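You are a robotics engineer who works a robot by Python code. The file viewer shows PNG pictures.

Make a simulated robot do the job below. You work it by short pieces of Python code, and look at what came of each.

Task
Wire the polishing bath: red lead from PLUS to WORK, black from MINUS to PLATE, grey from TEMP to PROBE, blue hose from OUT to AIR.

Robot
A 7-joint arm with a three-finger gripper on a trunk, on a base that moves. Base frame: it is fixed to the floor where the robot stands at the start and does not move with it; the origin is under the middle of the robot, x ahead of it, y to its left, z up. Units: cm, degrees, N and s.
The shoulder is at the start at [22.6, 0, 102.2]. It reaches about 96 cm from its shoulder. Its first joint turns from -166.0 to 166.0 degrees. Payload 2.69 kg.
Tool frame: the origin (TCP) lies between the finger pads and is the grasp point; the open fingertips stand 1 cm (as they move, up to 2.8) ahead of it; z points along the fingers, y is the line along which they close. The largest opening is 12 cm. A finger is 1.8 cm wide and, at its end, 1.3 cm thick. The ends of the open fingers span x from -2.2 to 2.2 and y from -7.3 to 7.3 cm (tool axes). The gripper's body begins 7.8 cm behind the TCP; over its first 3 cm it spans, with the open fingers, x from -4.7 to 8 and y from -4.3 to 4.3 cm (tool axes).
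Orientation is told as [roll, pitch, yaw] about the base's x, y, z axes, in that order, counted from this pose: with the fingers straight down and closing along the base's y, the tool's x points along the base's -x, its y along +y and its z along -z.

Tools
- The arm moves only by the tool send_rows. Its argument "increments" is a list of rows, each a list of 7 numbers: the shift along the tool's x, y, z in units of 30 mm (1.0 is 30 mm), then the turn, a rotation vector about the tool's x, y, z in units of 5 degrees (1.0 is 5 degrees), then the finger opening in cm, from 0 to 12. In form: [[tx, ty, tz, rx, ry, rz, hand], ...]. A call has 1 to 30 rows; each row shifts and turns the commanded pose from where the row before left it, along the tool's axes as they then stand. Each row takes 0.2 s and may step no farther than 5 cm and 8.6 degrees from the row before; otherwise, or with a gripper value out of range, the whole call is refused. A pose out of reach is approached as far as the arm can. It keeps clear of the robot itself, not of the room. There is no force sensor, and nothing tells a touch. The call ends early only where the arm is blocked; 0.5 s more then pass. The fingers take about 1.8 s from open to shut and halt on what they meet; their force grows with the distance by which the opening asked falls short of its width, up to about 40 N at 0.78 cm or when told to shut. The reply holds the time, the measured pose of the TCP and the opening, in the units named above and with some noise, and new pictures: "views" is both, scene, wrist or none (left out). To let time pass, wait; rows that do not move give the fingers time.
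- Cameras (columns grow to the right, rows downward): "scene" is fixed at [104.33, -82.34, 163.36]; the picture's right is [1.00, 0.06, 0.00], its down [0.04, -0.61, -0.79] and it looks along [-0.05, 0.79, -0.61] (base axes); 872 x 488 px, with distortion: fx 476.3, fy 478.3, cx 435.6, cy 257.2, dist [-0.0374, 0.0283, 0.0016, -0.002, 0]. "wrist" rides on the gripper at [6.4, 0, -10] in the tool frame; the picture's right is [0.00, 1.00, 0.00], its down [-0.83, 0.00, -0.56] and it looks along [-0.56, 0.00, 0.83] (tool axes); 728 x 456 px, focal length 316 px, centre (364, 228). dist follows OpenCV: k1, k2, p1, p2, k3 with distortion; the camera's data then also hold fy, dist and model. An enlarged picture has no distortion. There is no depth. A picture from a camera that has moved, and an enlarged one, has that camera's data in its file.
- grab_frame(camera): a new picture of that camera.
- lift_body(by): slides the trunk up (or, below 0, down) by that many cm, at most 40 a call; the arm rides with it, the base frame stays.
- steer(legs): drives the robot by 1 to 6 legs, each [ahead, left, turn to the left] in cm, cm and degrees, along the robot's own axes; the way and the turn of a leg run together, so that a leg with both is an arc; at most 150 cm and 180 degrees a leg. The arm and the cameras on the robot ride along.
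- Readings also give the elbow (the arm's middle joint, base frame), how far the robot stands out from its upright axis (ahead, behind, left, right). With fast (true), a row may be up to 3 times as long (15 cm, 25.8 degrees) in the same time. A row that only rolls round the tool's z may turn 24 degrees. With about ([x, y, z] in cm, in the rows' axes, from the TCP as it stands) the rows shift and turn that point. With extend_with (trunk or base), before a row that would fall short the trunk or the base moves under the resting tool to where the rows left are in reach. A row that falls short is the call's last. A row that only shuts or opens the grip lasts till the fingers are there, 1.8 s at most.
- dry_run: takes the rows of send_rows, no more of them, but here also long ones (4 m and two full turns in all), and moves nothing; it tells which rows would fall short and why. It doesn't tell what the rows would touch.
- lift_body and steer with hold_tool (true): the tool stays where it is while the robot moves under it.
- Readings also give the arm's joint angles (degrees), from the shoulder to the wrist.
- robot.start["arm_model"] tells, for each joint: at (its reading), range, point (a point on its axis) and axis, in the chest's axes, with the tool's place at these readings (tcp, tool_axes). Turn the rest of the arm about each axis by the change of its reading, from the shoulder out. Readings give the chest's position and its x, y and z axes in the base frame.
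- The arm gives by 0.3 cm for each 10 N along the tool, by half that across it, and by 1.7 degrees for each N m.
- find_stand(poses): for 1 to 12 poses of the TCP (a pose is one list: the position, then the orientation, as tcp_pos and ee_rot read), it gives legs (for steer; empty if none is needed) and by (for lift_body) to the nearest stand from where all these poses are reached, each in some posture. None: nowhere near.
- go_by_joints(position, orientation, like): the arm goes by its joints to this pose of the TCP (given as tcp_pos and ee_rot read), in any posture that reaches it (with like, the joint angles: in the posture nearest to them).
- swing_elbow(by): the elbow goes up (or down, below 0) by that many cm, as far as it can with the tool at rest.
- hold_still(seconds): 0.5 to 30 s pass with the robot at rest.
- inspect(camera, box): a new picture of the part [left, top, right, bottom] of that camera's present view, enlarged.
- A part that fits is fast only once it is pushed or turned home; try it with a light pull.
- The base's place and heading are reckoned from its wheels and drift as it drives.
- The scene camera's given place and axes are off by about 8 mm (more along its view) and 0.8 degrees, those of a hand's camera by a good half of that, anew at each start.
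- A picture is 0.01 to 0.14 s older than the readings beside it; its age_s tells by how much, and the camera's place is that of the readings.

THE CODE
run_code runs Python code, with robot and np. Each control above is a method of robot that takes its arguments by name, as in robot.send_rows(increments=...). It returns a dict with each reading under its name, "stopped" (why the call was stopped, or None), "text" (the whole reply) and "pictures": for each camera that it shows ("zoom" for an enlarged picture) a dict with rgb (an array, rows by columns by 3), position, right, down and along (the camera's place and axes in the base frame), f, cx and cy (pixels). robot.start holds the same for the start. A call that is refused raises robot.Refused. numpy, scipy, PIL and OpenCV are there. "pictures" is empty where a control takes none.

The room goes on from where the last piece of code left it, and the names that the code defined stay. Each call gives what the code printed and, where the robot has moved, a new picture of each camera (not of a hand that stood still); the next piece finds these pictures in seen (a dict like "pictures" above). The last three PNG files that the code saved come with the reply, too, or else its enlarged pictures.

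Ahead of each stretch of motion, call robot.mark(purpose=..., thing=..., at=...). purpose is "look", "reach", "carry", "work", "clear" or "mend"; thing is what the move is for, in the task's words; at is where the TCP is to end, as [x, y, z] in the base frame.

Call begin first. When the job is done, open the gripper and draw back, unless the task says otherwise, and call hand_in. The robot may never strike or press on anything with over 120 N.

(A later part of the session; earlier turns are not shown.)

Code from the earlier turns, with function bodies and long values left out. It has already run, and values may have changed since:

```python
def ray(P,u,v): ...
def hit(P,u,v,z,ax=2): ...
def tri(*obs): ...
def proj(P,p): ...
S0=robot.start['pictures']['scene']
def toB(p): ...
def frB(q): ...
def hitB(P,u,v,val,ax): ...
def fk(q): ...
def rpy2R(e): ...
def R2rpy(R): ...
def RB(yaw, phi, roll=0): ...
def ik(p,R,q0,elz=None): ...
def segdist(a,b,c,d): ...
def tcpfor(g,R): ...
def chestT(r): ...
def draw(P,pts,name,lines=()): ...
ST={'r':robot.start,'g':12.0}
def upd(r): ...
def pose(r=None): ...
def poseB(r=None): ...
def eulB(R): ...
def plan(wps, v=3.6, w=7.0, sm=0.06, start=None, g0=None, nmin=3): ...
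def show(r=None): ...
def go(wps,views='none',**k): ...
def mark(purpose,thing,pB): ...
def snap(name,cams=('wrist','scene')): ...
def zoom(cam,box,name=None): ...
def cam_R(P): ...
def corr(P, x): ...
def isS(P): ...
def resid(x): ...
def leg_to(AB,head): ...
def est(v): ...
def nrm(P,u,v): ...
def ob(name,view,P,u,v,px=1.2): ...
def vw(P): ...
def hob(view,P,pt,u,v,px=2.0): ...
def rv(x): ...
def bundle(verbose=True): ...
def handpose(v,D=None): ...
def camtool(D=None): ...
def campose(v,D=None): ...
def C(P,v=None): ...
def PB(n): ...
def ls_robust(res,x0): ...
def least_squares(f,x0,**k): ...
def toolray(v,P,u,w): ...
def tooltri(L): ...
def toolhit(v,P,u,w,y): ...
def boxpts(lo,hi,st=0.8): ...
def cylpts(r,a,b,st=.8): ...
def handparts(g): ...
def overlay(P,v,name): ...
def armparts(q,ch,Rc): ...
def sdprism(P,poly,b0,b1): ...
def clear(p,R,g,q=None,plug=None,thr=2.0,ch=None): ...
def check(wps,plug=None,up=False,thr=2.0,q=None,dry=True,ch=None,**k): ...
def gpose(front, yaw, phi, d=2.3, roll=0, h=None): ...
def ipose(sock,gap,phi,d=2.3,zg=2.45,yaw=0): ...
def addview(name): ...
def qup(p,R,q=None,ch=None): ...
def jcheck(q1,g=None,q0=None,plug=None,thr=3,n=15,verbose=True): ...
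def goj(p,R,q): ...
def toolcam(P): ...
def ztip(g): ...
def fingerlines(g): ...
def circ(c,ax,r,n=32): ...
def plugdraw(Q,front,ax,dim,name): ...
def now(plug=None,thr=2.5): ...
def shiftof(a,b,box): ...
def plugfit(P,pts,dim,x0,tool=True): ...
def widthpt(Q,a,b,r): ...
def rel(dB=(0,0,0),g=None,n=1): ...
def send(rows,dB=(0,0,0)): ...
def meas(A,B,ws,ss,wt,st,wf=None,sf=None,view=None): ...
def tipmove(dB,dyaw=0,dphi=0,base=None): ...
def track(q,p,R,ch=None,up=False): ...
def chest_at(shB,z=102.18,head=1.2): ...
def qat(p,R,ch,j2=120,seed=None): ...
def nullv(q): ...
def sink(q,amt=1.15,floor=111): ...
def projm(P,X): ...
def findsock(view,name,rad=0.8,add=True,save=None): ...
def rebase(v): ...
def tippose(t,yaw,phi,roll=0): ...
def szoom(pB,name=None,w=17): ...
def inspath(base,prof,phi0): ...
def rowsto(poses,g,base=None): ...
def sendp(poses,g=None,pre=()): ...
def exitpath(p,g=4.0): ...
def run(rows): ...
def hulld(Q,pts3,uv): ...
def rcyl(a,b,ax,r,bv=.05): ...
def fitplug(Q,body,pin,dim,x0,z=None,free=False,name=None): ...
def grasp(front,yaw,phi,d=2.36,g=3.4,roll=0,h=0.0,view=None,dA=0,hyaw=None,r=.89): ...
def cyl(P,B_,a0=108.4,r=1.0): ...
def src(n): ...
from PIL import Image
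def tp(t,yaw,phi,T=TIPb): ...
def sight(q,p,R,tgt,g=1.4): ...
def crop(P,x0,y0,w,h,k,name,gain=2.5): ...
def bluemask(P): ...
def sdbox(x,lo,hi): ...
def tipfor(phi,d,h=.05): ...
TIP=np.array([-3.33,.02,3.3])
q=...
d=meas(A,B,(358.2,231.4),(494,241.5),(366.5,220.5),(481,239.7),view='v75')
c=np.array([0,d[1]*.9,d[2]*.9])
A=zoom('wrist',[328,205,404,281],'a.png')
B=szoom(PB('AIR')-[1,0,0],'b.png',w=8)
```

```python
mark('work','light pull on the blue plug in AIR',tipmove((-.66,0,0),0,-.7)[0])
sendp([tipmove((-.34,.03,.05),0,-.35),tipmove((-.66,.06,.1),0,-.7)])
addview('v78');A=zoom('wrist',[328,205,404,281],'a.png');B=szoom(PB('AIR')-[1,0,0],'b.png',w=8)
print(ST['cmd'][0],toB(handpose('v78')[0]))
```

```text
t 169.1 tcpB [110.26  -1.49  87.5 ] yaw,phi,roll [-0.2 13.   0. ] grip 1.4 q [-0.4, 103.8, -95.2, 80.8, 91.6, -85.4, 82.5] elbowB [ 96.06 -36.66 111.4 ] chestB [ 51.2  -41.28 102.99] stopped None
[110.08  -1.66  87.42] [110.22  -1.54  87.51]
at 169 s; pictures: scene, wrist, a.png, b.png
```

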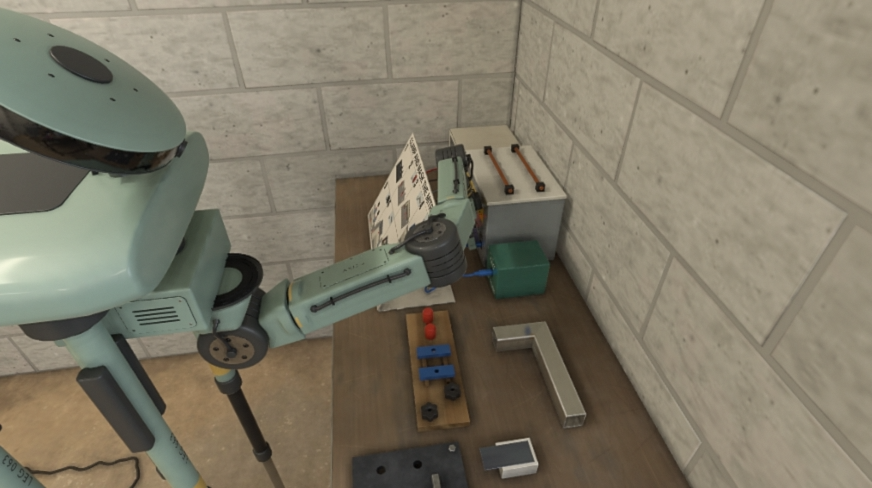

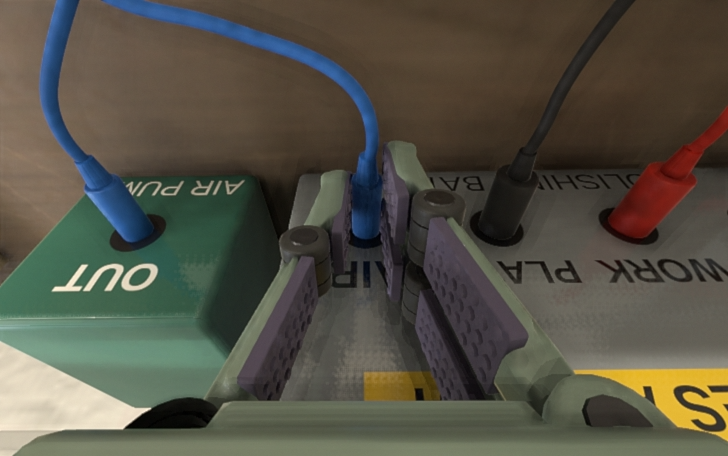

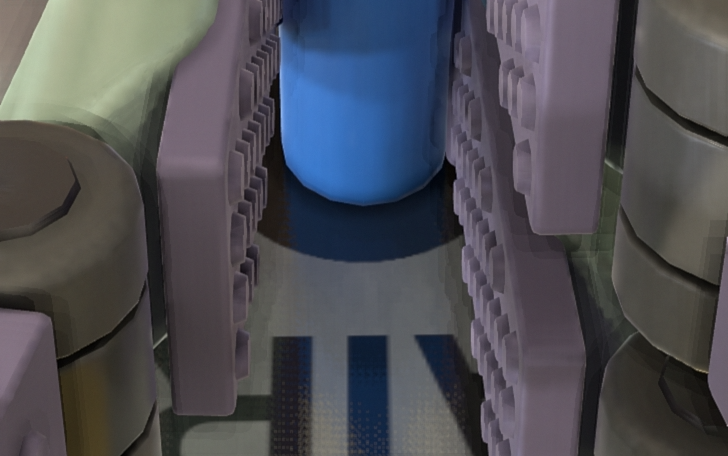

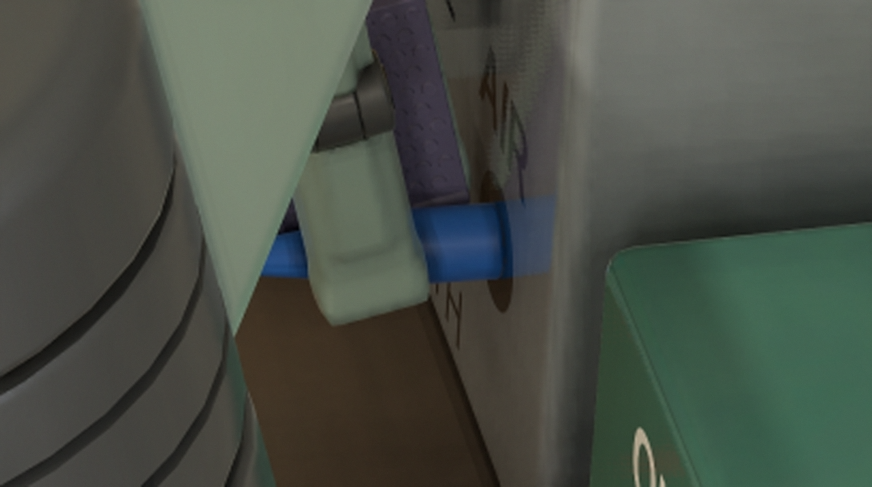

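```python
p=ST['cmd'][0]
for end in [(106,-3,114),(108,-8,114),(105,-10,114),(107,2,114)]:
    w=exitpath(p,3.6)+[(np.array([108.3,-1.6+(end[1]+1.6)*.3,105.5]),RB(0,0),4.5),(np.array(end,float),RB(0,0),7)]
    q=check(w,start=ST['cmd'],g0=3.6,thr=2.0,sm=.02,dry=False)
    rows,out=plan(w,start=ST['cmd'],g0=3.6,sm=.02)
    print(end,robot.dry_run(increments=rows)['text'][:120],[(n,sight(q,*w[-1][:2],PB(n)-[1,0,0],7)) for n in ['PLUS','TEMP','WORK','AIR','OUT']])
```

```text
10 rows; err 0.0 q [ -10.  120.  -82.   50.  109. -115.   68.] elbow [ 90.83 -31.61 121.44] {'box-bath': (0.81, 0), 'box-lid': (0.62, 0), 'cam-leg': (1.91, 0), 'fing-bath': (0.67, 0), 'cam-board': (0.93, 2), 'fing-lid': (1.14, 3)}
(106, -3, 114) every row is in reach [('PLUS', {'fing': 1.8, 'fore': 4.0, 'elbow': 2.1}), ('TEMP', {'fing': 4.2, 'elbow': 3.8}), ('WORK', {}), ('AIR', {}), ('OUT', {})]
10 rows; err 0.0 q [  -2.  120.  -79.   56.  110. -115.   66.] elbow [ 91.96 -36.08 121.35] {'box-bath': (0.82, 0), 'box-lid': (0.62, 0), 'cam-leg': (1.92, 0), 'fing-bath': (0.68, 0), 'cam-board': (0.84, 2), 'fing-lid': (1.15, 3)}
(108, -8, 114) every row is in reach [('PLUS', {'fing': 2.5, 'fore': 2.1, 'elbow': 0.2}), ('TEMP', {'fing': 3.7, 'fore': 5.4, 'elbow': 1.8}), ('WORK', {'elbow': 3.6}), ('AIR', {}), ('OUT', {})]
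10 rows; err 0.01 q [   5.  119.  -73.   67.  112. -115.   73.] elbow [ 92.44 -39.7  121.16] {'box-bath': (0.83, 0), 'box-lid': (0.62, 0), 'cam-leg': (1.93, 0), 'fing-bath': (0.69, 0), 'cam-board': (0.87, 2), 'fing-lid': (1.19, 3)}
(105, -10, 114) every row is in reach [('PLUS', {'palm': 5.9, 'fing': 0.3, 'fore': 0.8, 'elbow': 0.3}), ('TEMP', {'fing': 0.9, 'fore': 4.0, 'elbow': 1.0}), ('WORK', {'elbow': 2.4}), ('AIR', {'elbow': 4.5}), ('OUT', {})]
10 rows; err 0.01 q [ -27.  121.  -95.   26.  108. -115.   57.] elbow [ 86.85 -23.13 121.09] {'box-bath': (0.81, 0), 'box-lid': (0.62, 0), 'cam-leg': (1.91, 0), 'fing-bath': (0.67, 0), 'cam-board': (0.91, 2), 'fing-lid': (1.14, 3)}
(107, 2, 114) every row is in reach [('PLUS', {'fing': 3.0}), ('TEMP', {}), ('WORK', {}), ('AIR', {}), ('OUT', {})]
at 169 s; pictures: scene, wrist
```

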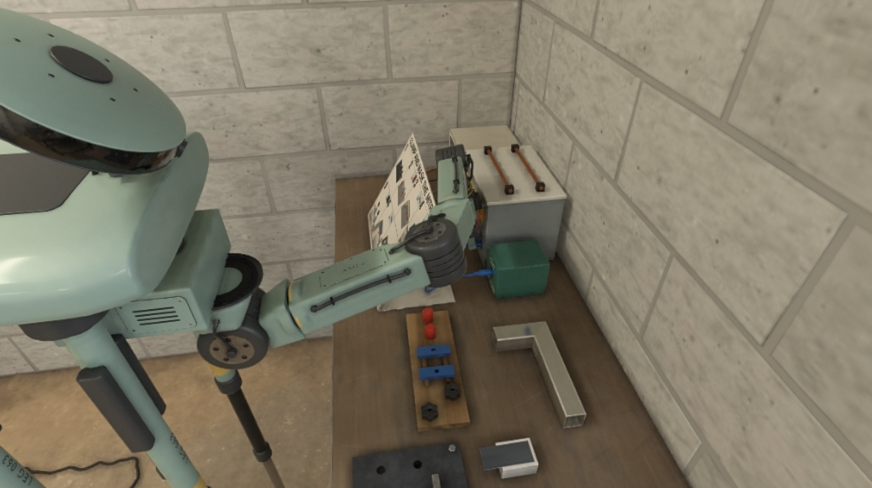

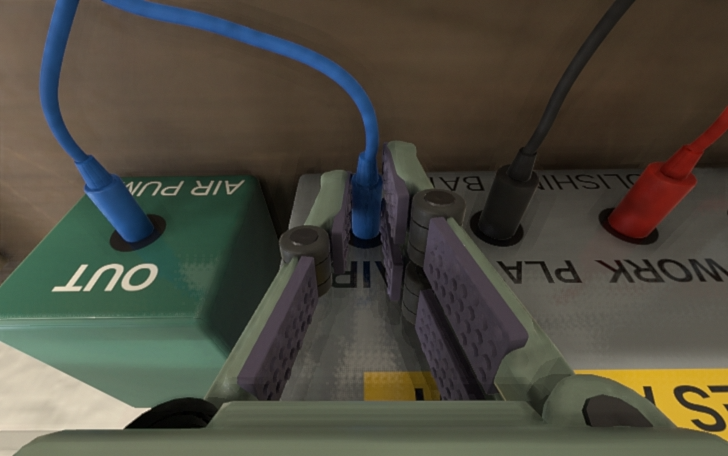

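```python
w=exitpath(p,3.6)+[(np.array([108.6,-1.3,105.5]),RB(0,2),4.5),(np.array([107.5,0,114.]),RB(0,8),7)]
q=check(w,start=ST['cmd'],g0=3.6,thr=2.0,sm=.02,dry=False)
rows,out=plan(w,start=ST['cmd'],g0=3.6,sm=.02);t=robot.dry_run(increments=rows)['text'];print(t)
if 'every' in t:
    mark('clear','blue hose plug in AIR',w[-1][0])
    run(rel(g=3.6)+rows);ST['cmd']=(out[-1][0],out[-1][1]);show();now(None,6)
    addview('v79')
    Z1=zoom('scene',[425,150,485,190],'a.png');Z2=zoom('scene',[440,195,510,285],'b.png');Z3=zoom('scene',[360,125,520,330],'c.png')
```

```text
10 rows; err 0.0 q [ -15.  118.  -79.   48.   97. -113.   67.] elbow [ 90.37 -28.91 120.57] {'box-bath': (0.81, 0), 'box-lid': (0.62, 0), 'cam-leg': (1.91, 0), 'fing-bath': (0.67, 0), 'cam-board': (0.95, 2), 'fing-lid': (1.15, 3)}
every row is in reach
t 172.2 tcpB [107.36  -0.07 114.26] yaw,phi,roll [0.16 8.   0.4 ] grip 6.9 q [-14.7, 121.5, -85.9, 47.7, 104.3, -110.1, 66.4] elbowB [ 89.73 -29.33 122.18] chestB [ 51.22 -41.42 103.09] stopped None
{}
at 172 s; pictures: scene, wrist, a.png, b.png, c.png
```

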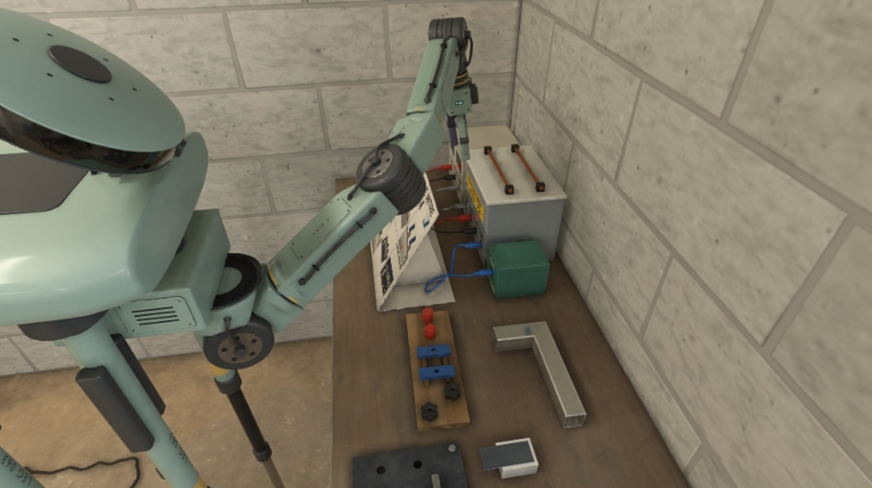

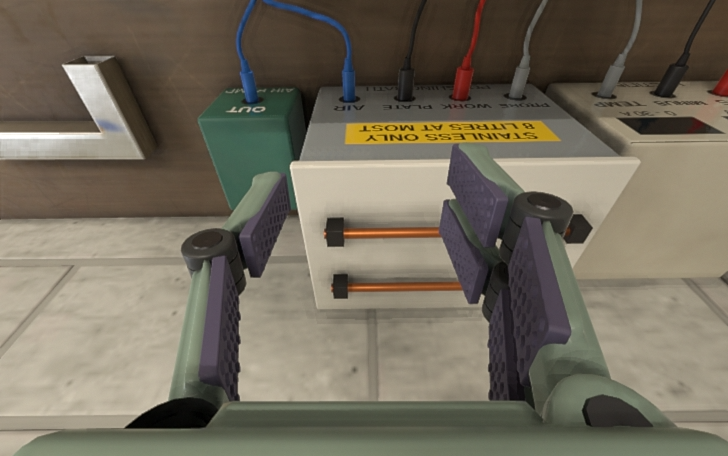

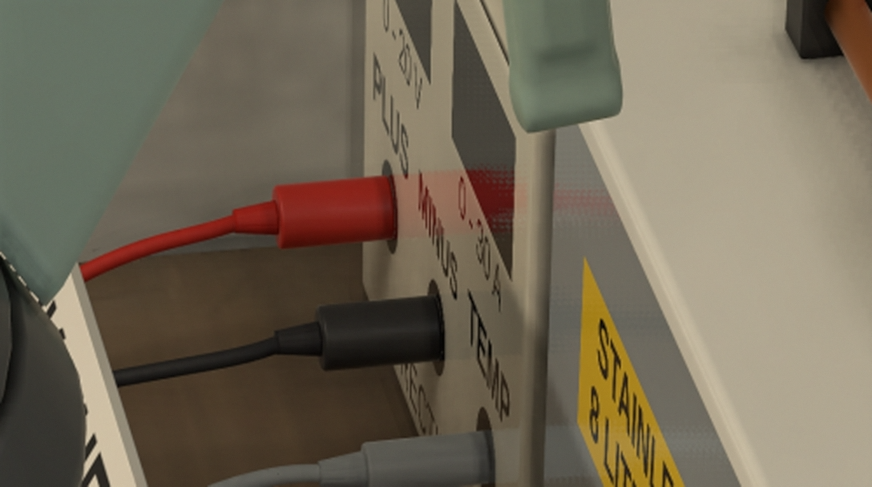

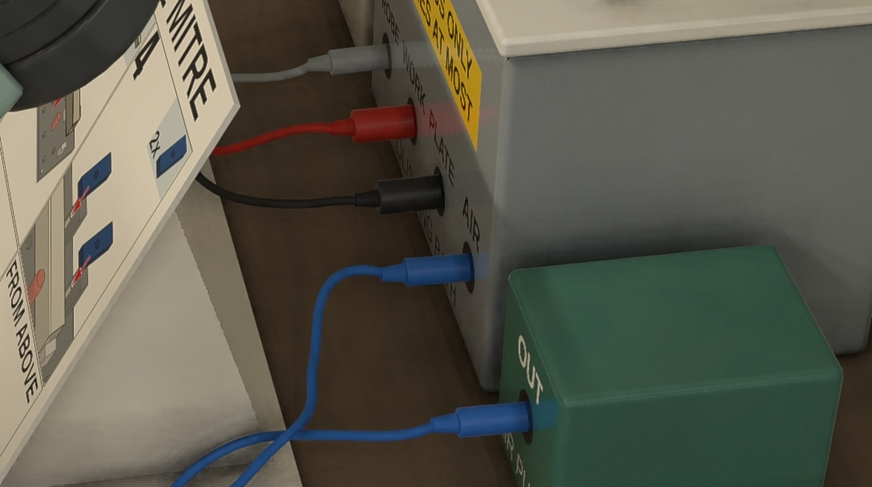

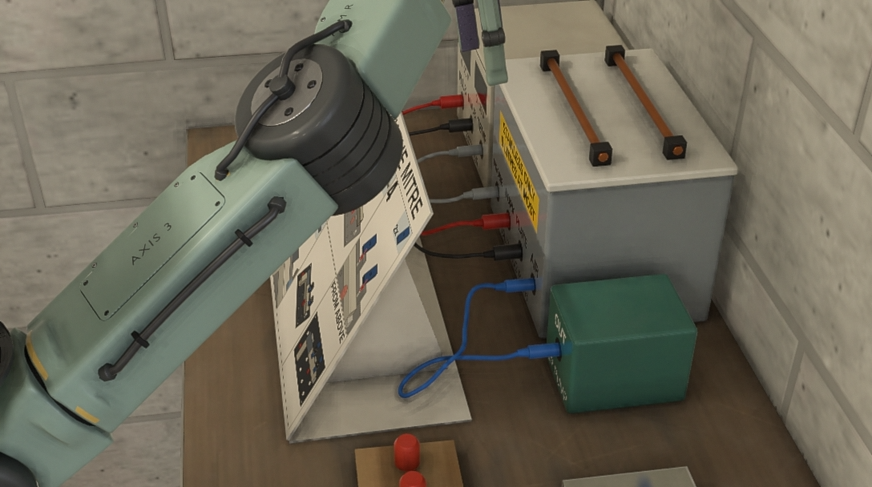

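```python
Sn=robot.grab_frame(camera='scene')['pictures']['scene']
for n,b in dict(cardfoot=(372,262,412,312),cardtop=(410,205,438,235),tray=(403,308,472,432),tube=(490,318,590,430),box=(478,436,542,480),pump=(495,240,548,285),bath=(478,140,566,215),plate=(352,445,468,487)).items(): print(n,shiftof(S0,Sn,b))
Image.fromarray(np.vstack([S0['rgb'][110:488,320:680],Sn['rgb'][110:488,320:680]]).reshape(2,378,360,3).transpose(1,0,2,3).reshape(378,720,3)).resize((1440,756),Image.BICUBIC).save('a.png')
Z=zoom('wrist',[220,30,500,130],'b.png');Z=zoom('wrist',[490,20,728,130],'c.png')
```

```text
cardfoot [-0.08 -0.01]
cardtop [0.15 0.37]
tray [0.   0.56]
tube [ 0.01 -0.  ]
box [0.07 0.56]
pump [-0.01  0.38]
bath [-0.11  0.53]
plate [-0.05  0.4 ]
at 172 s; pictures: a.png, b.png, c.png
```

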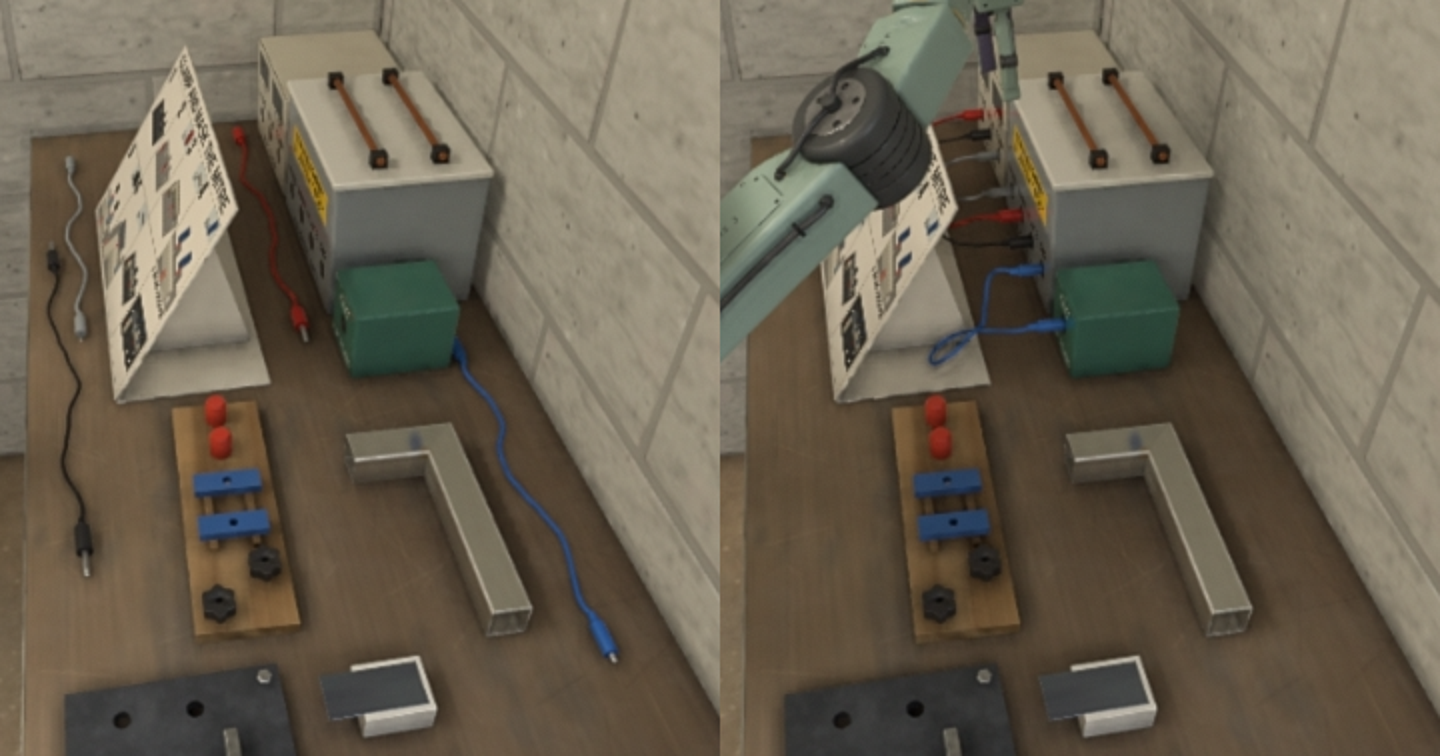

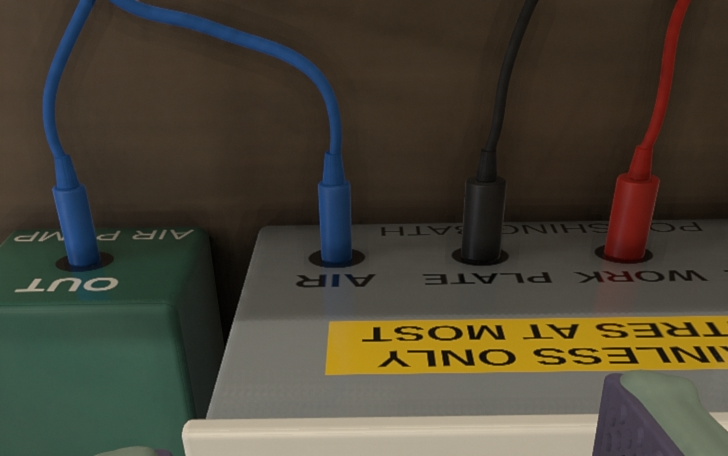

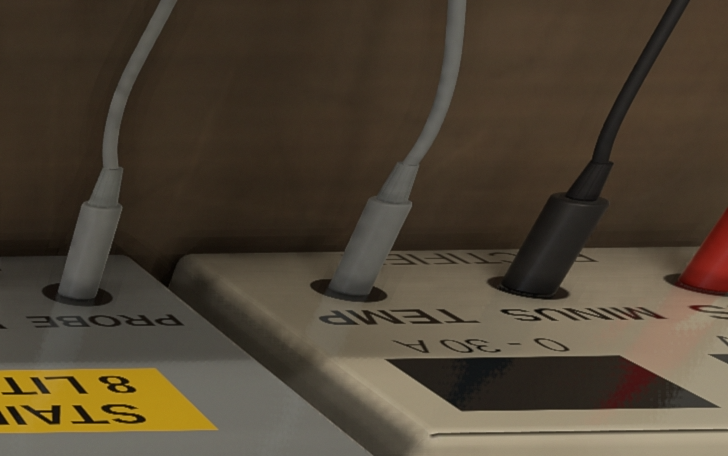

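Request:
hand_in()

```text
Handed in.
```

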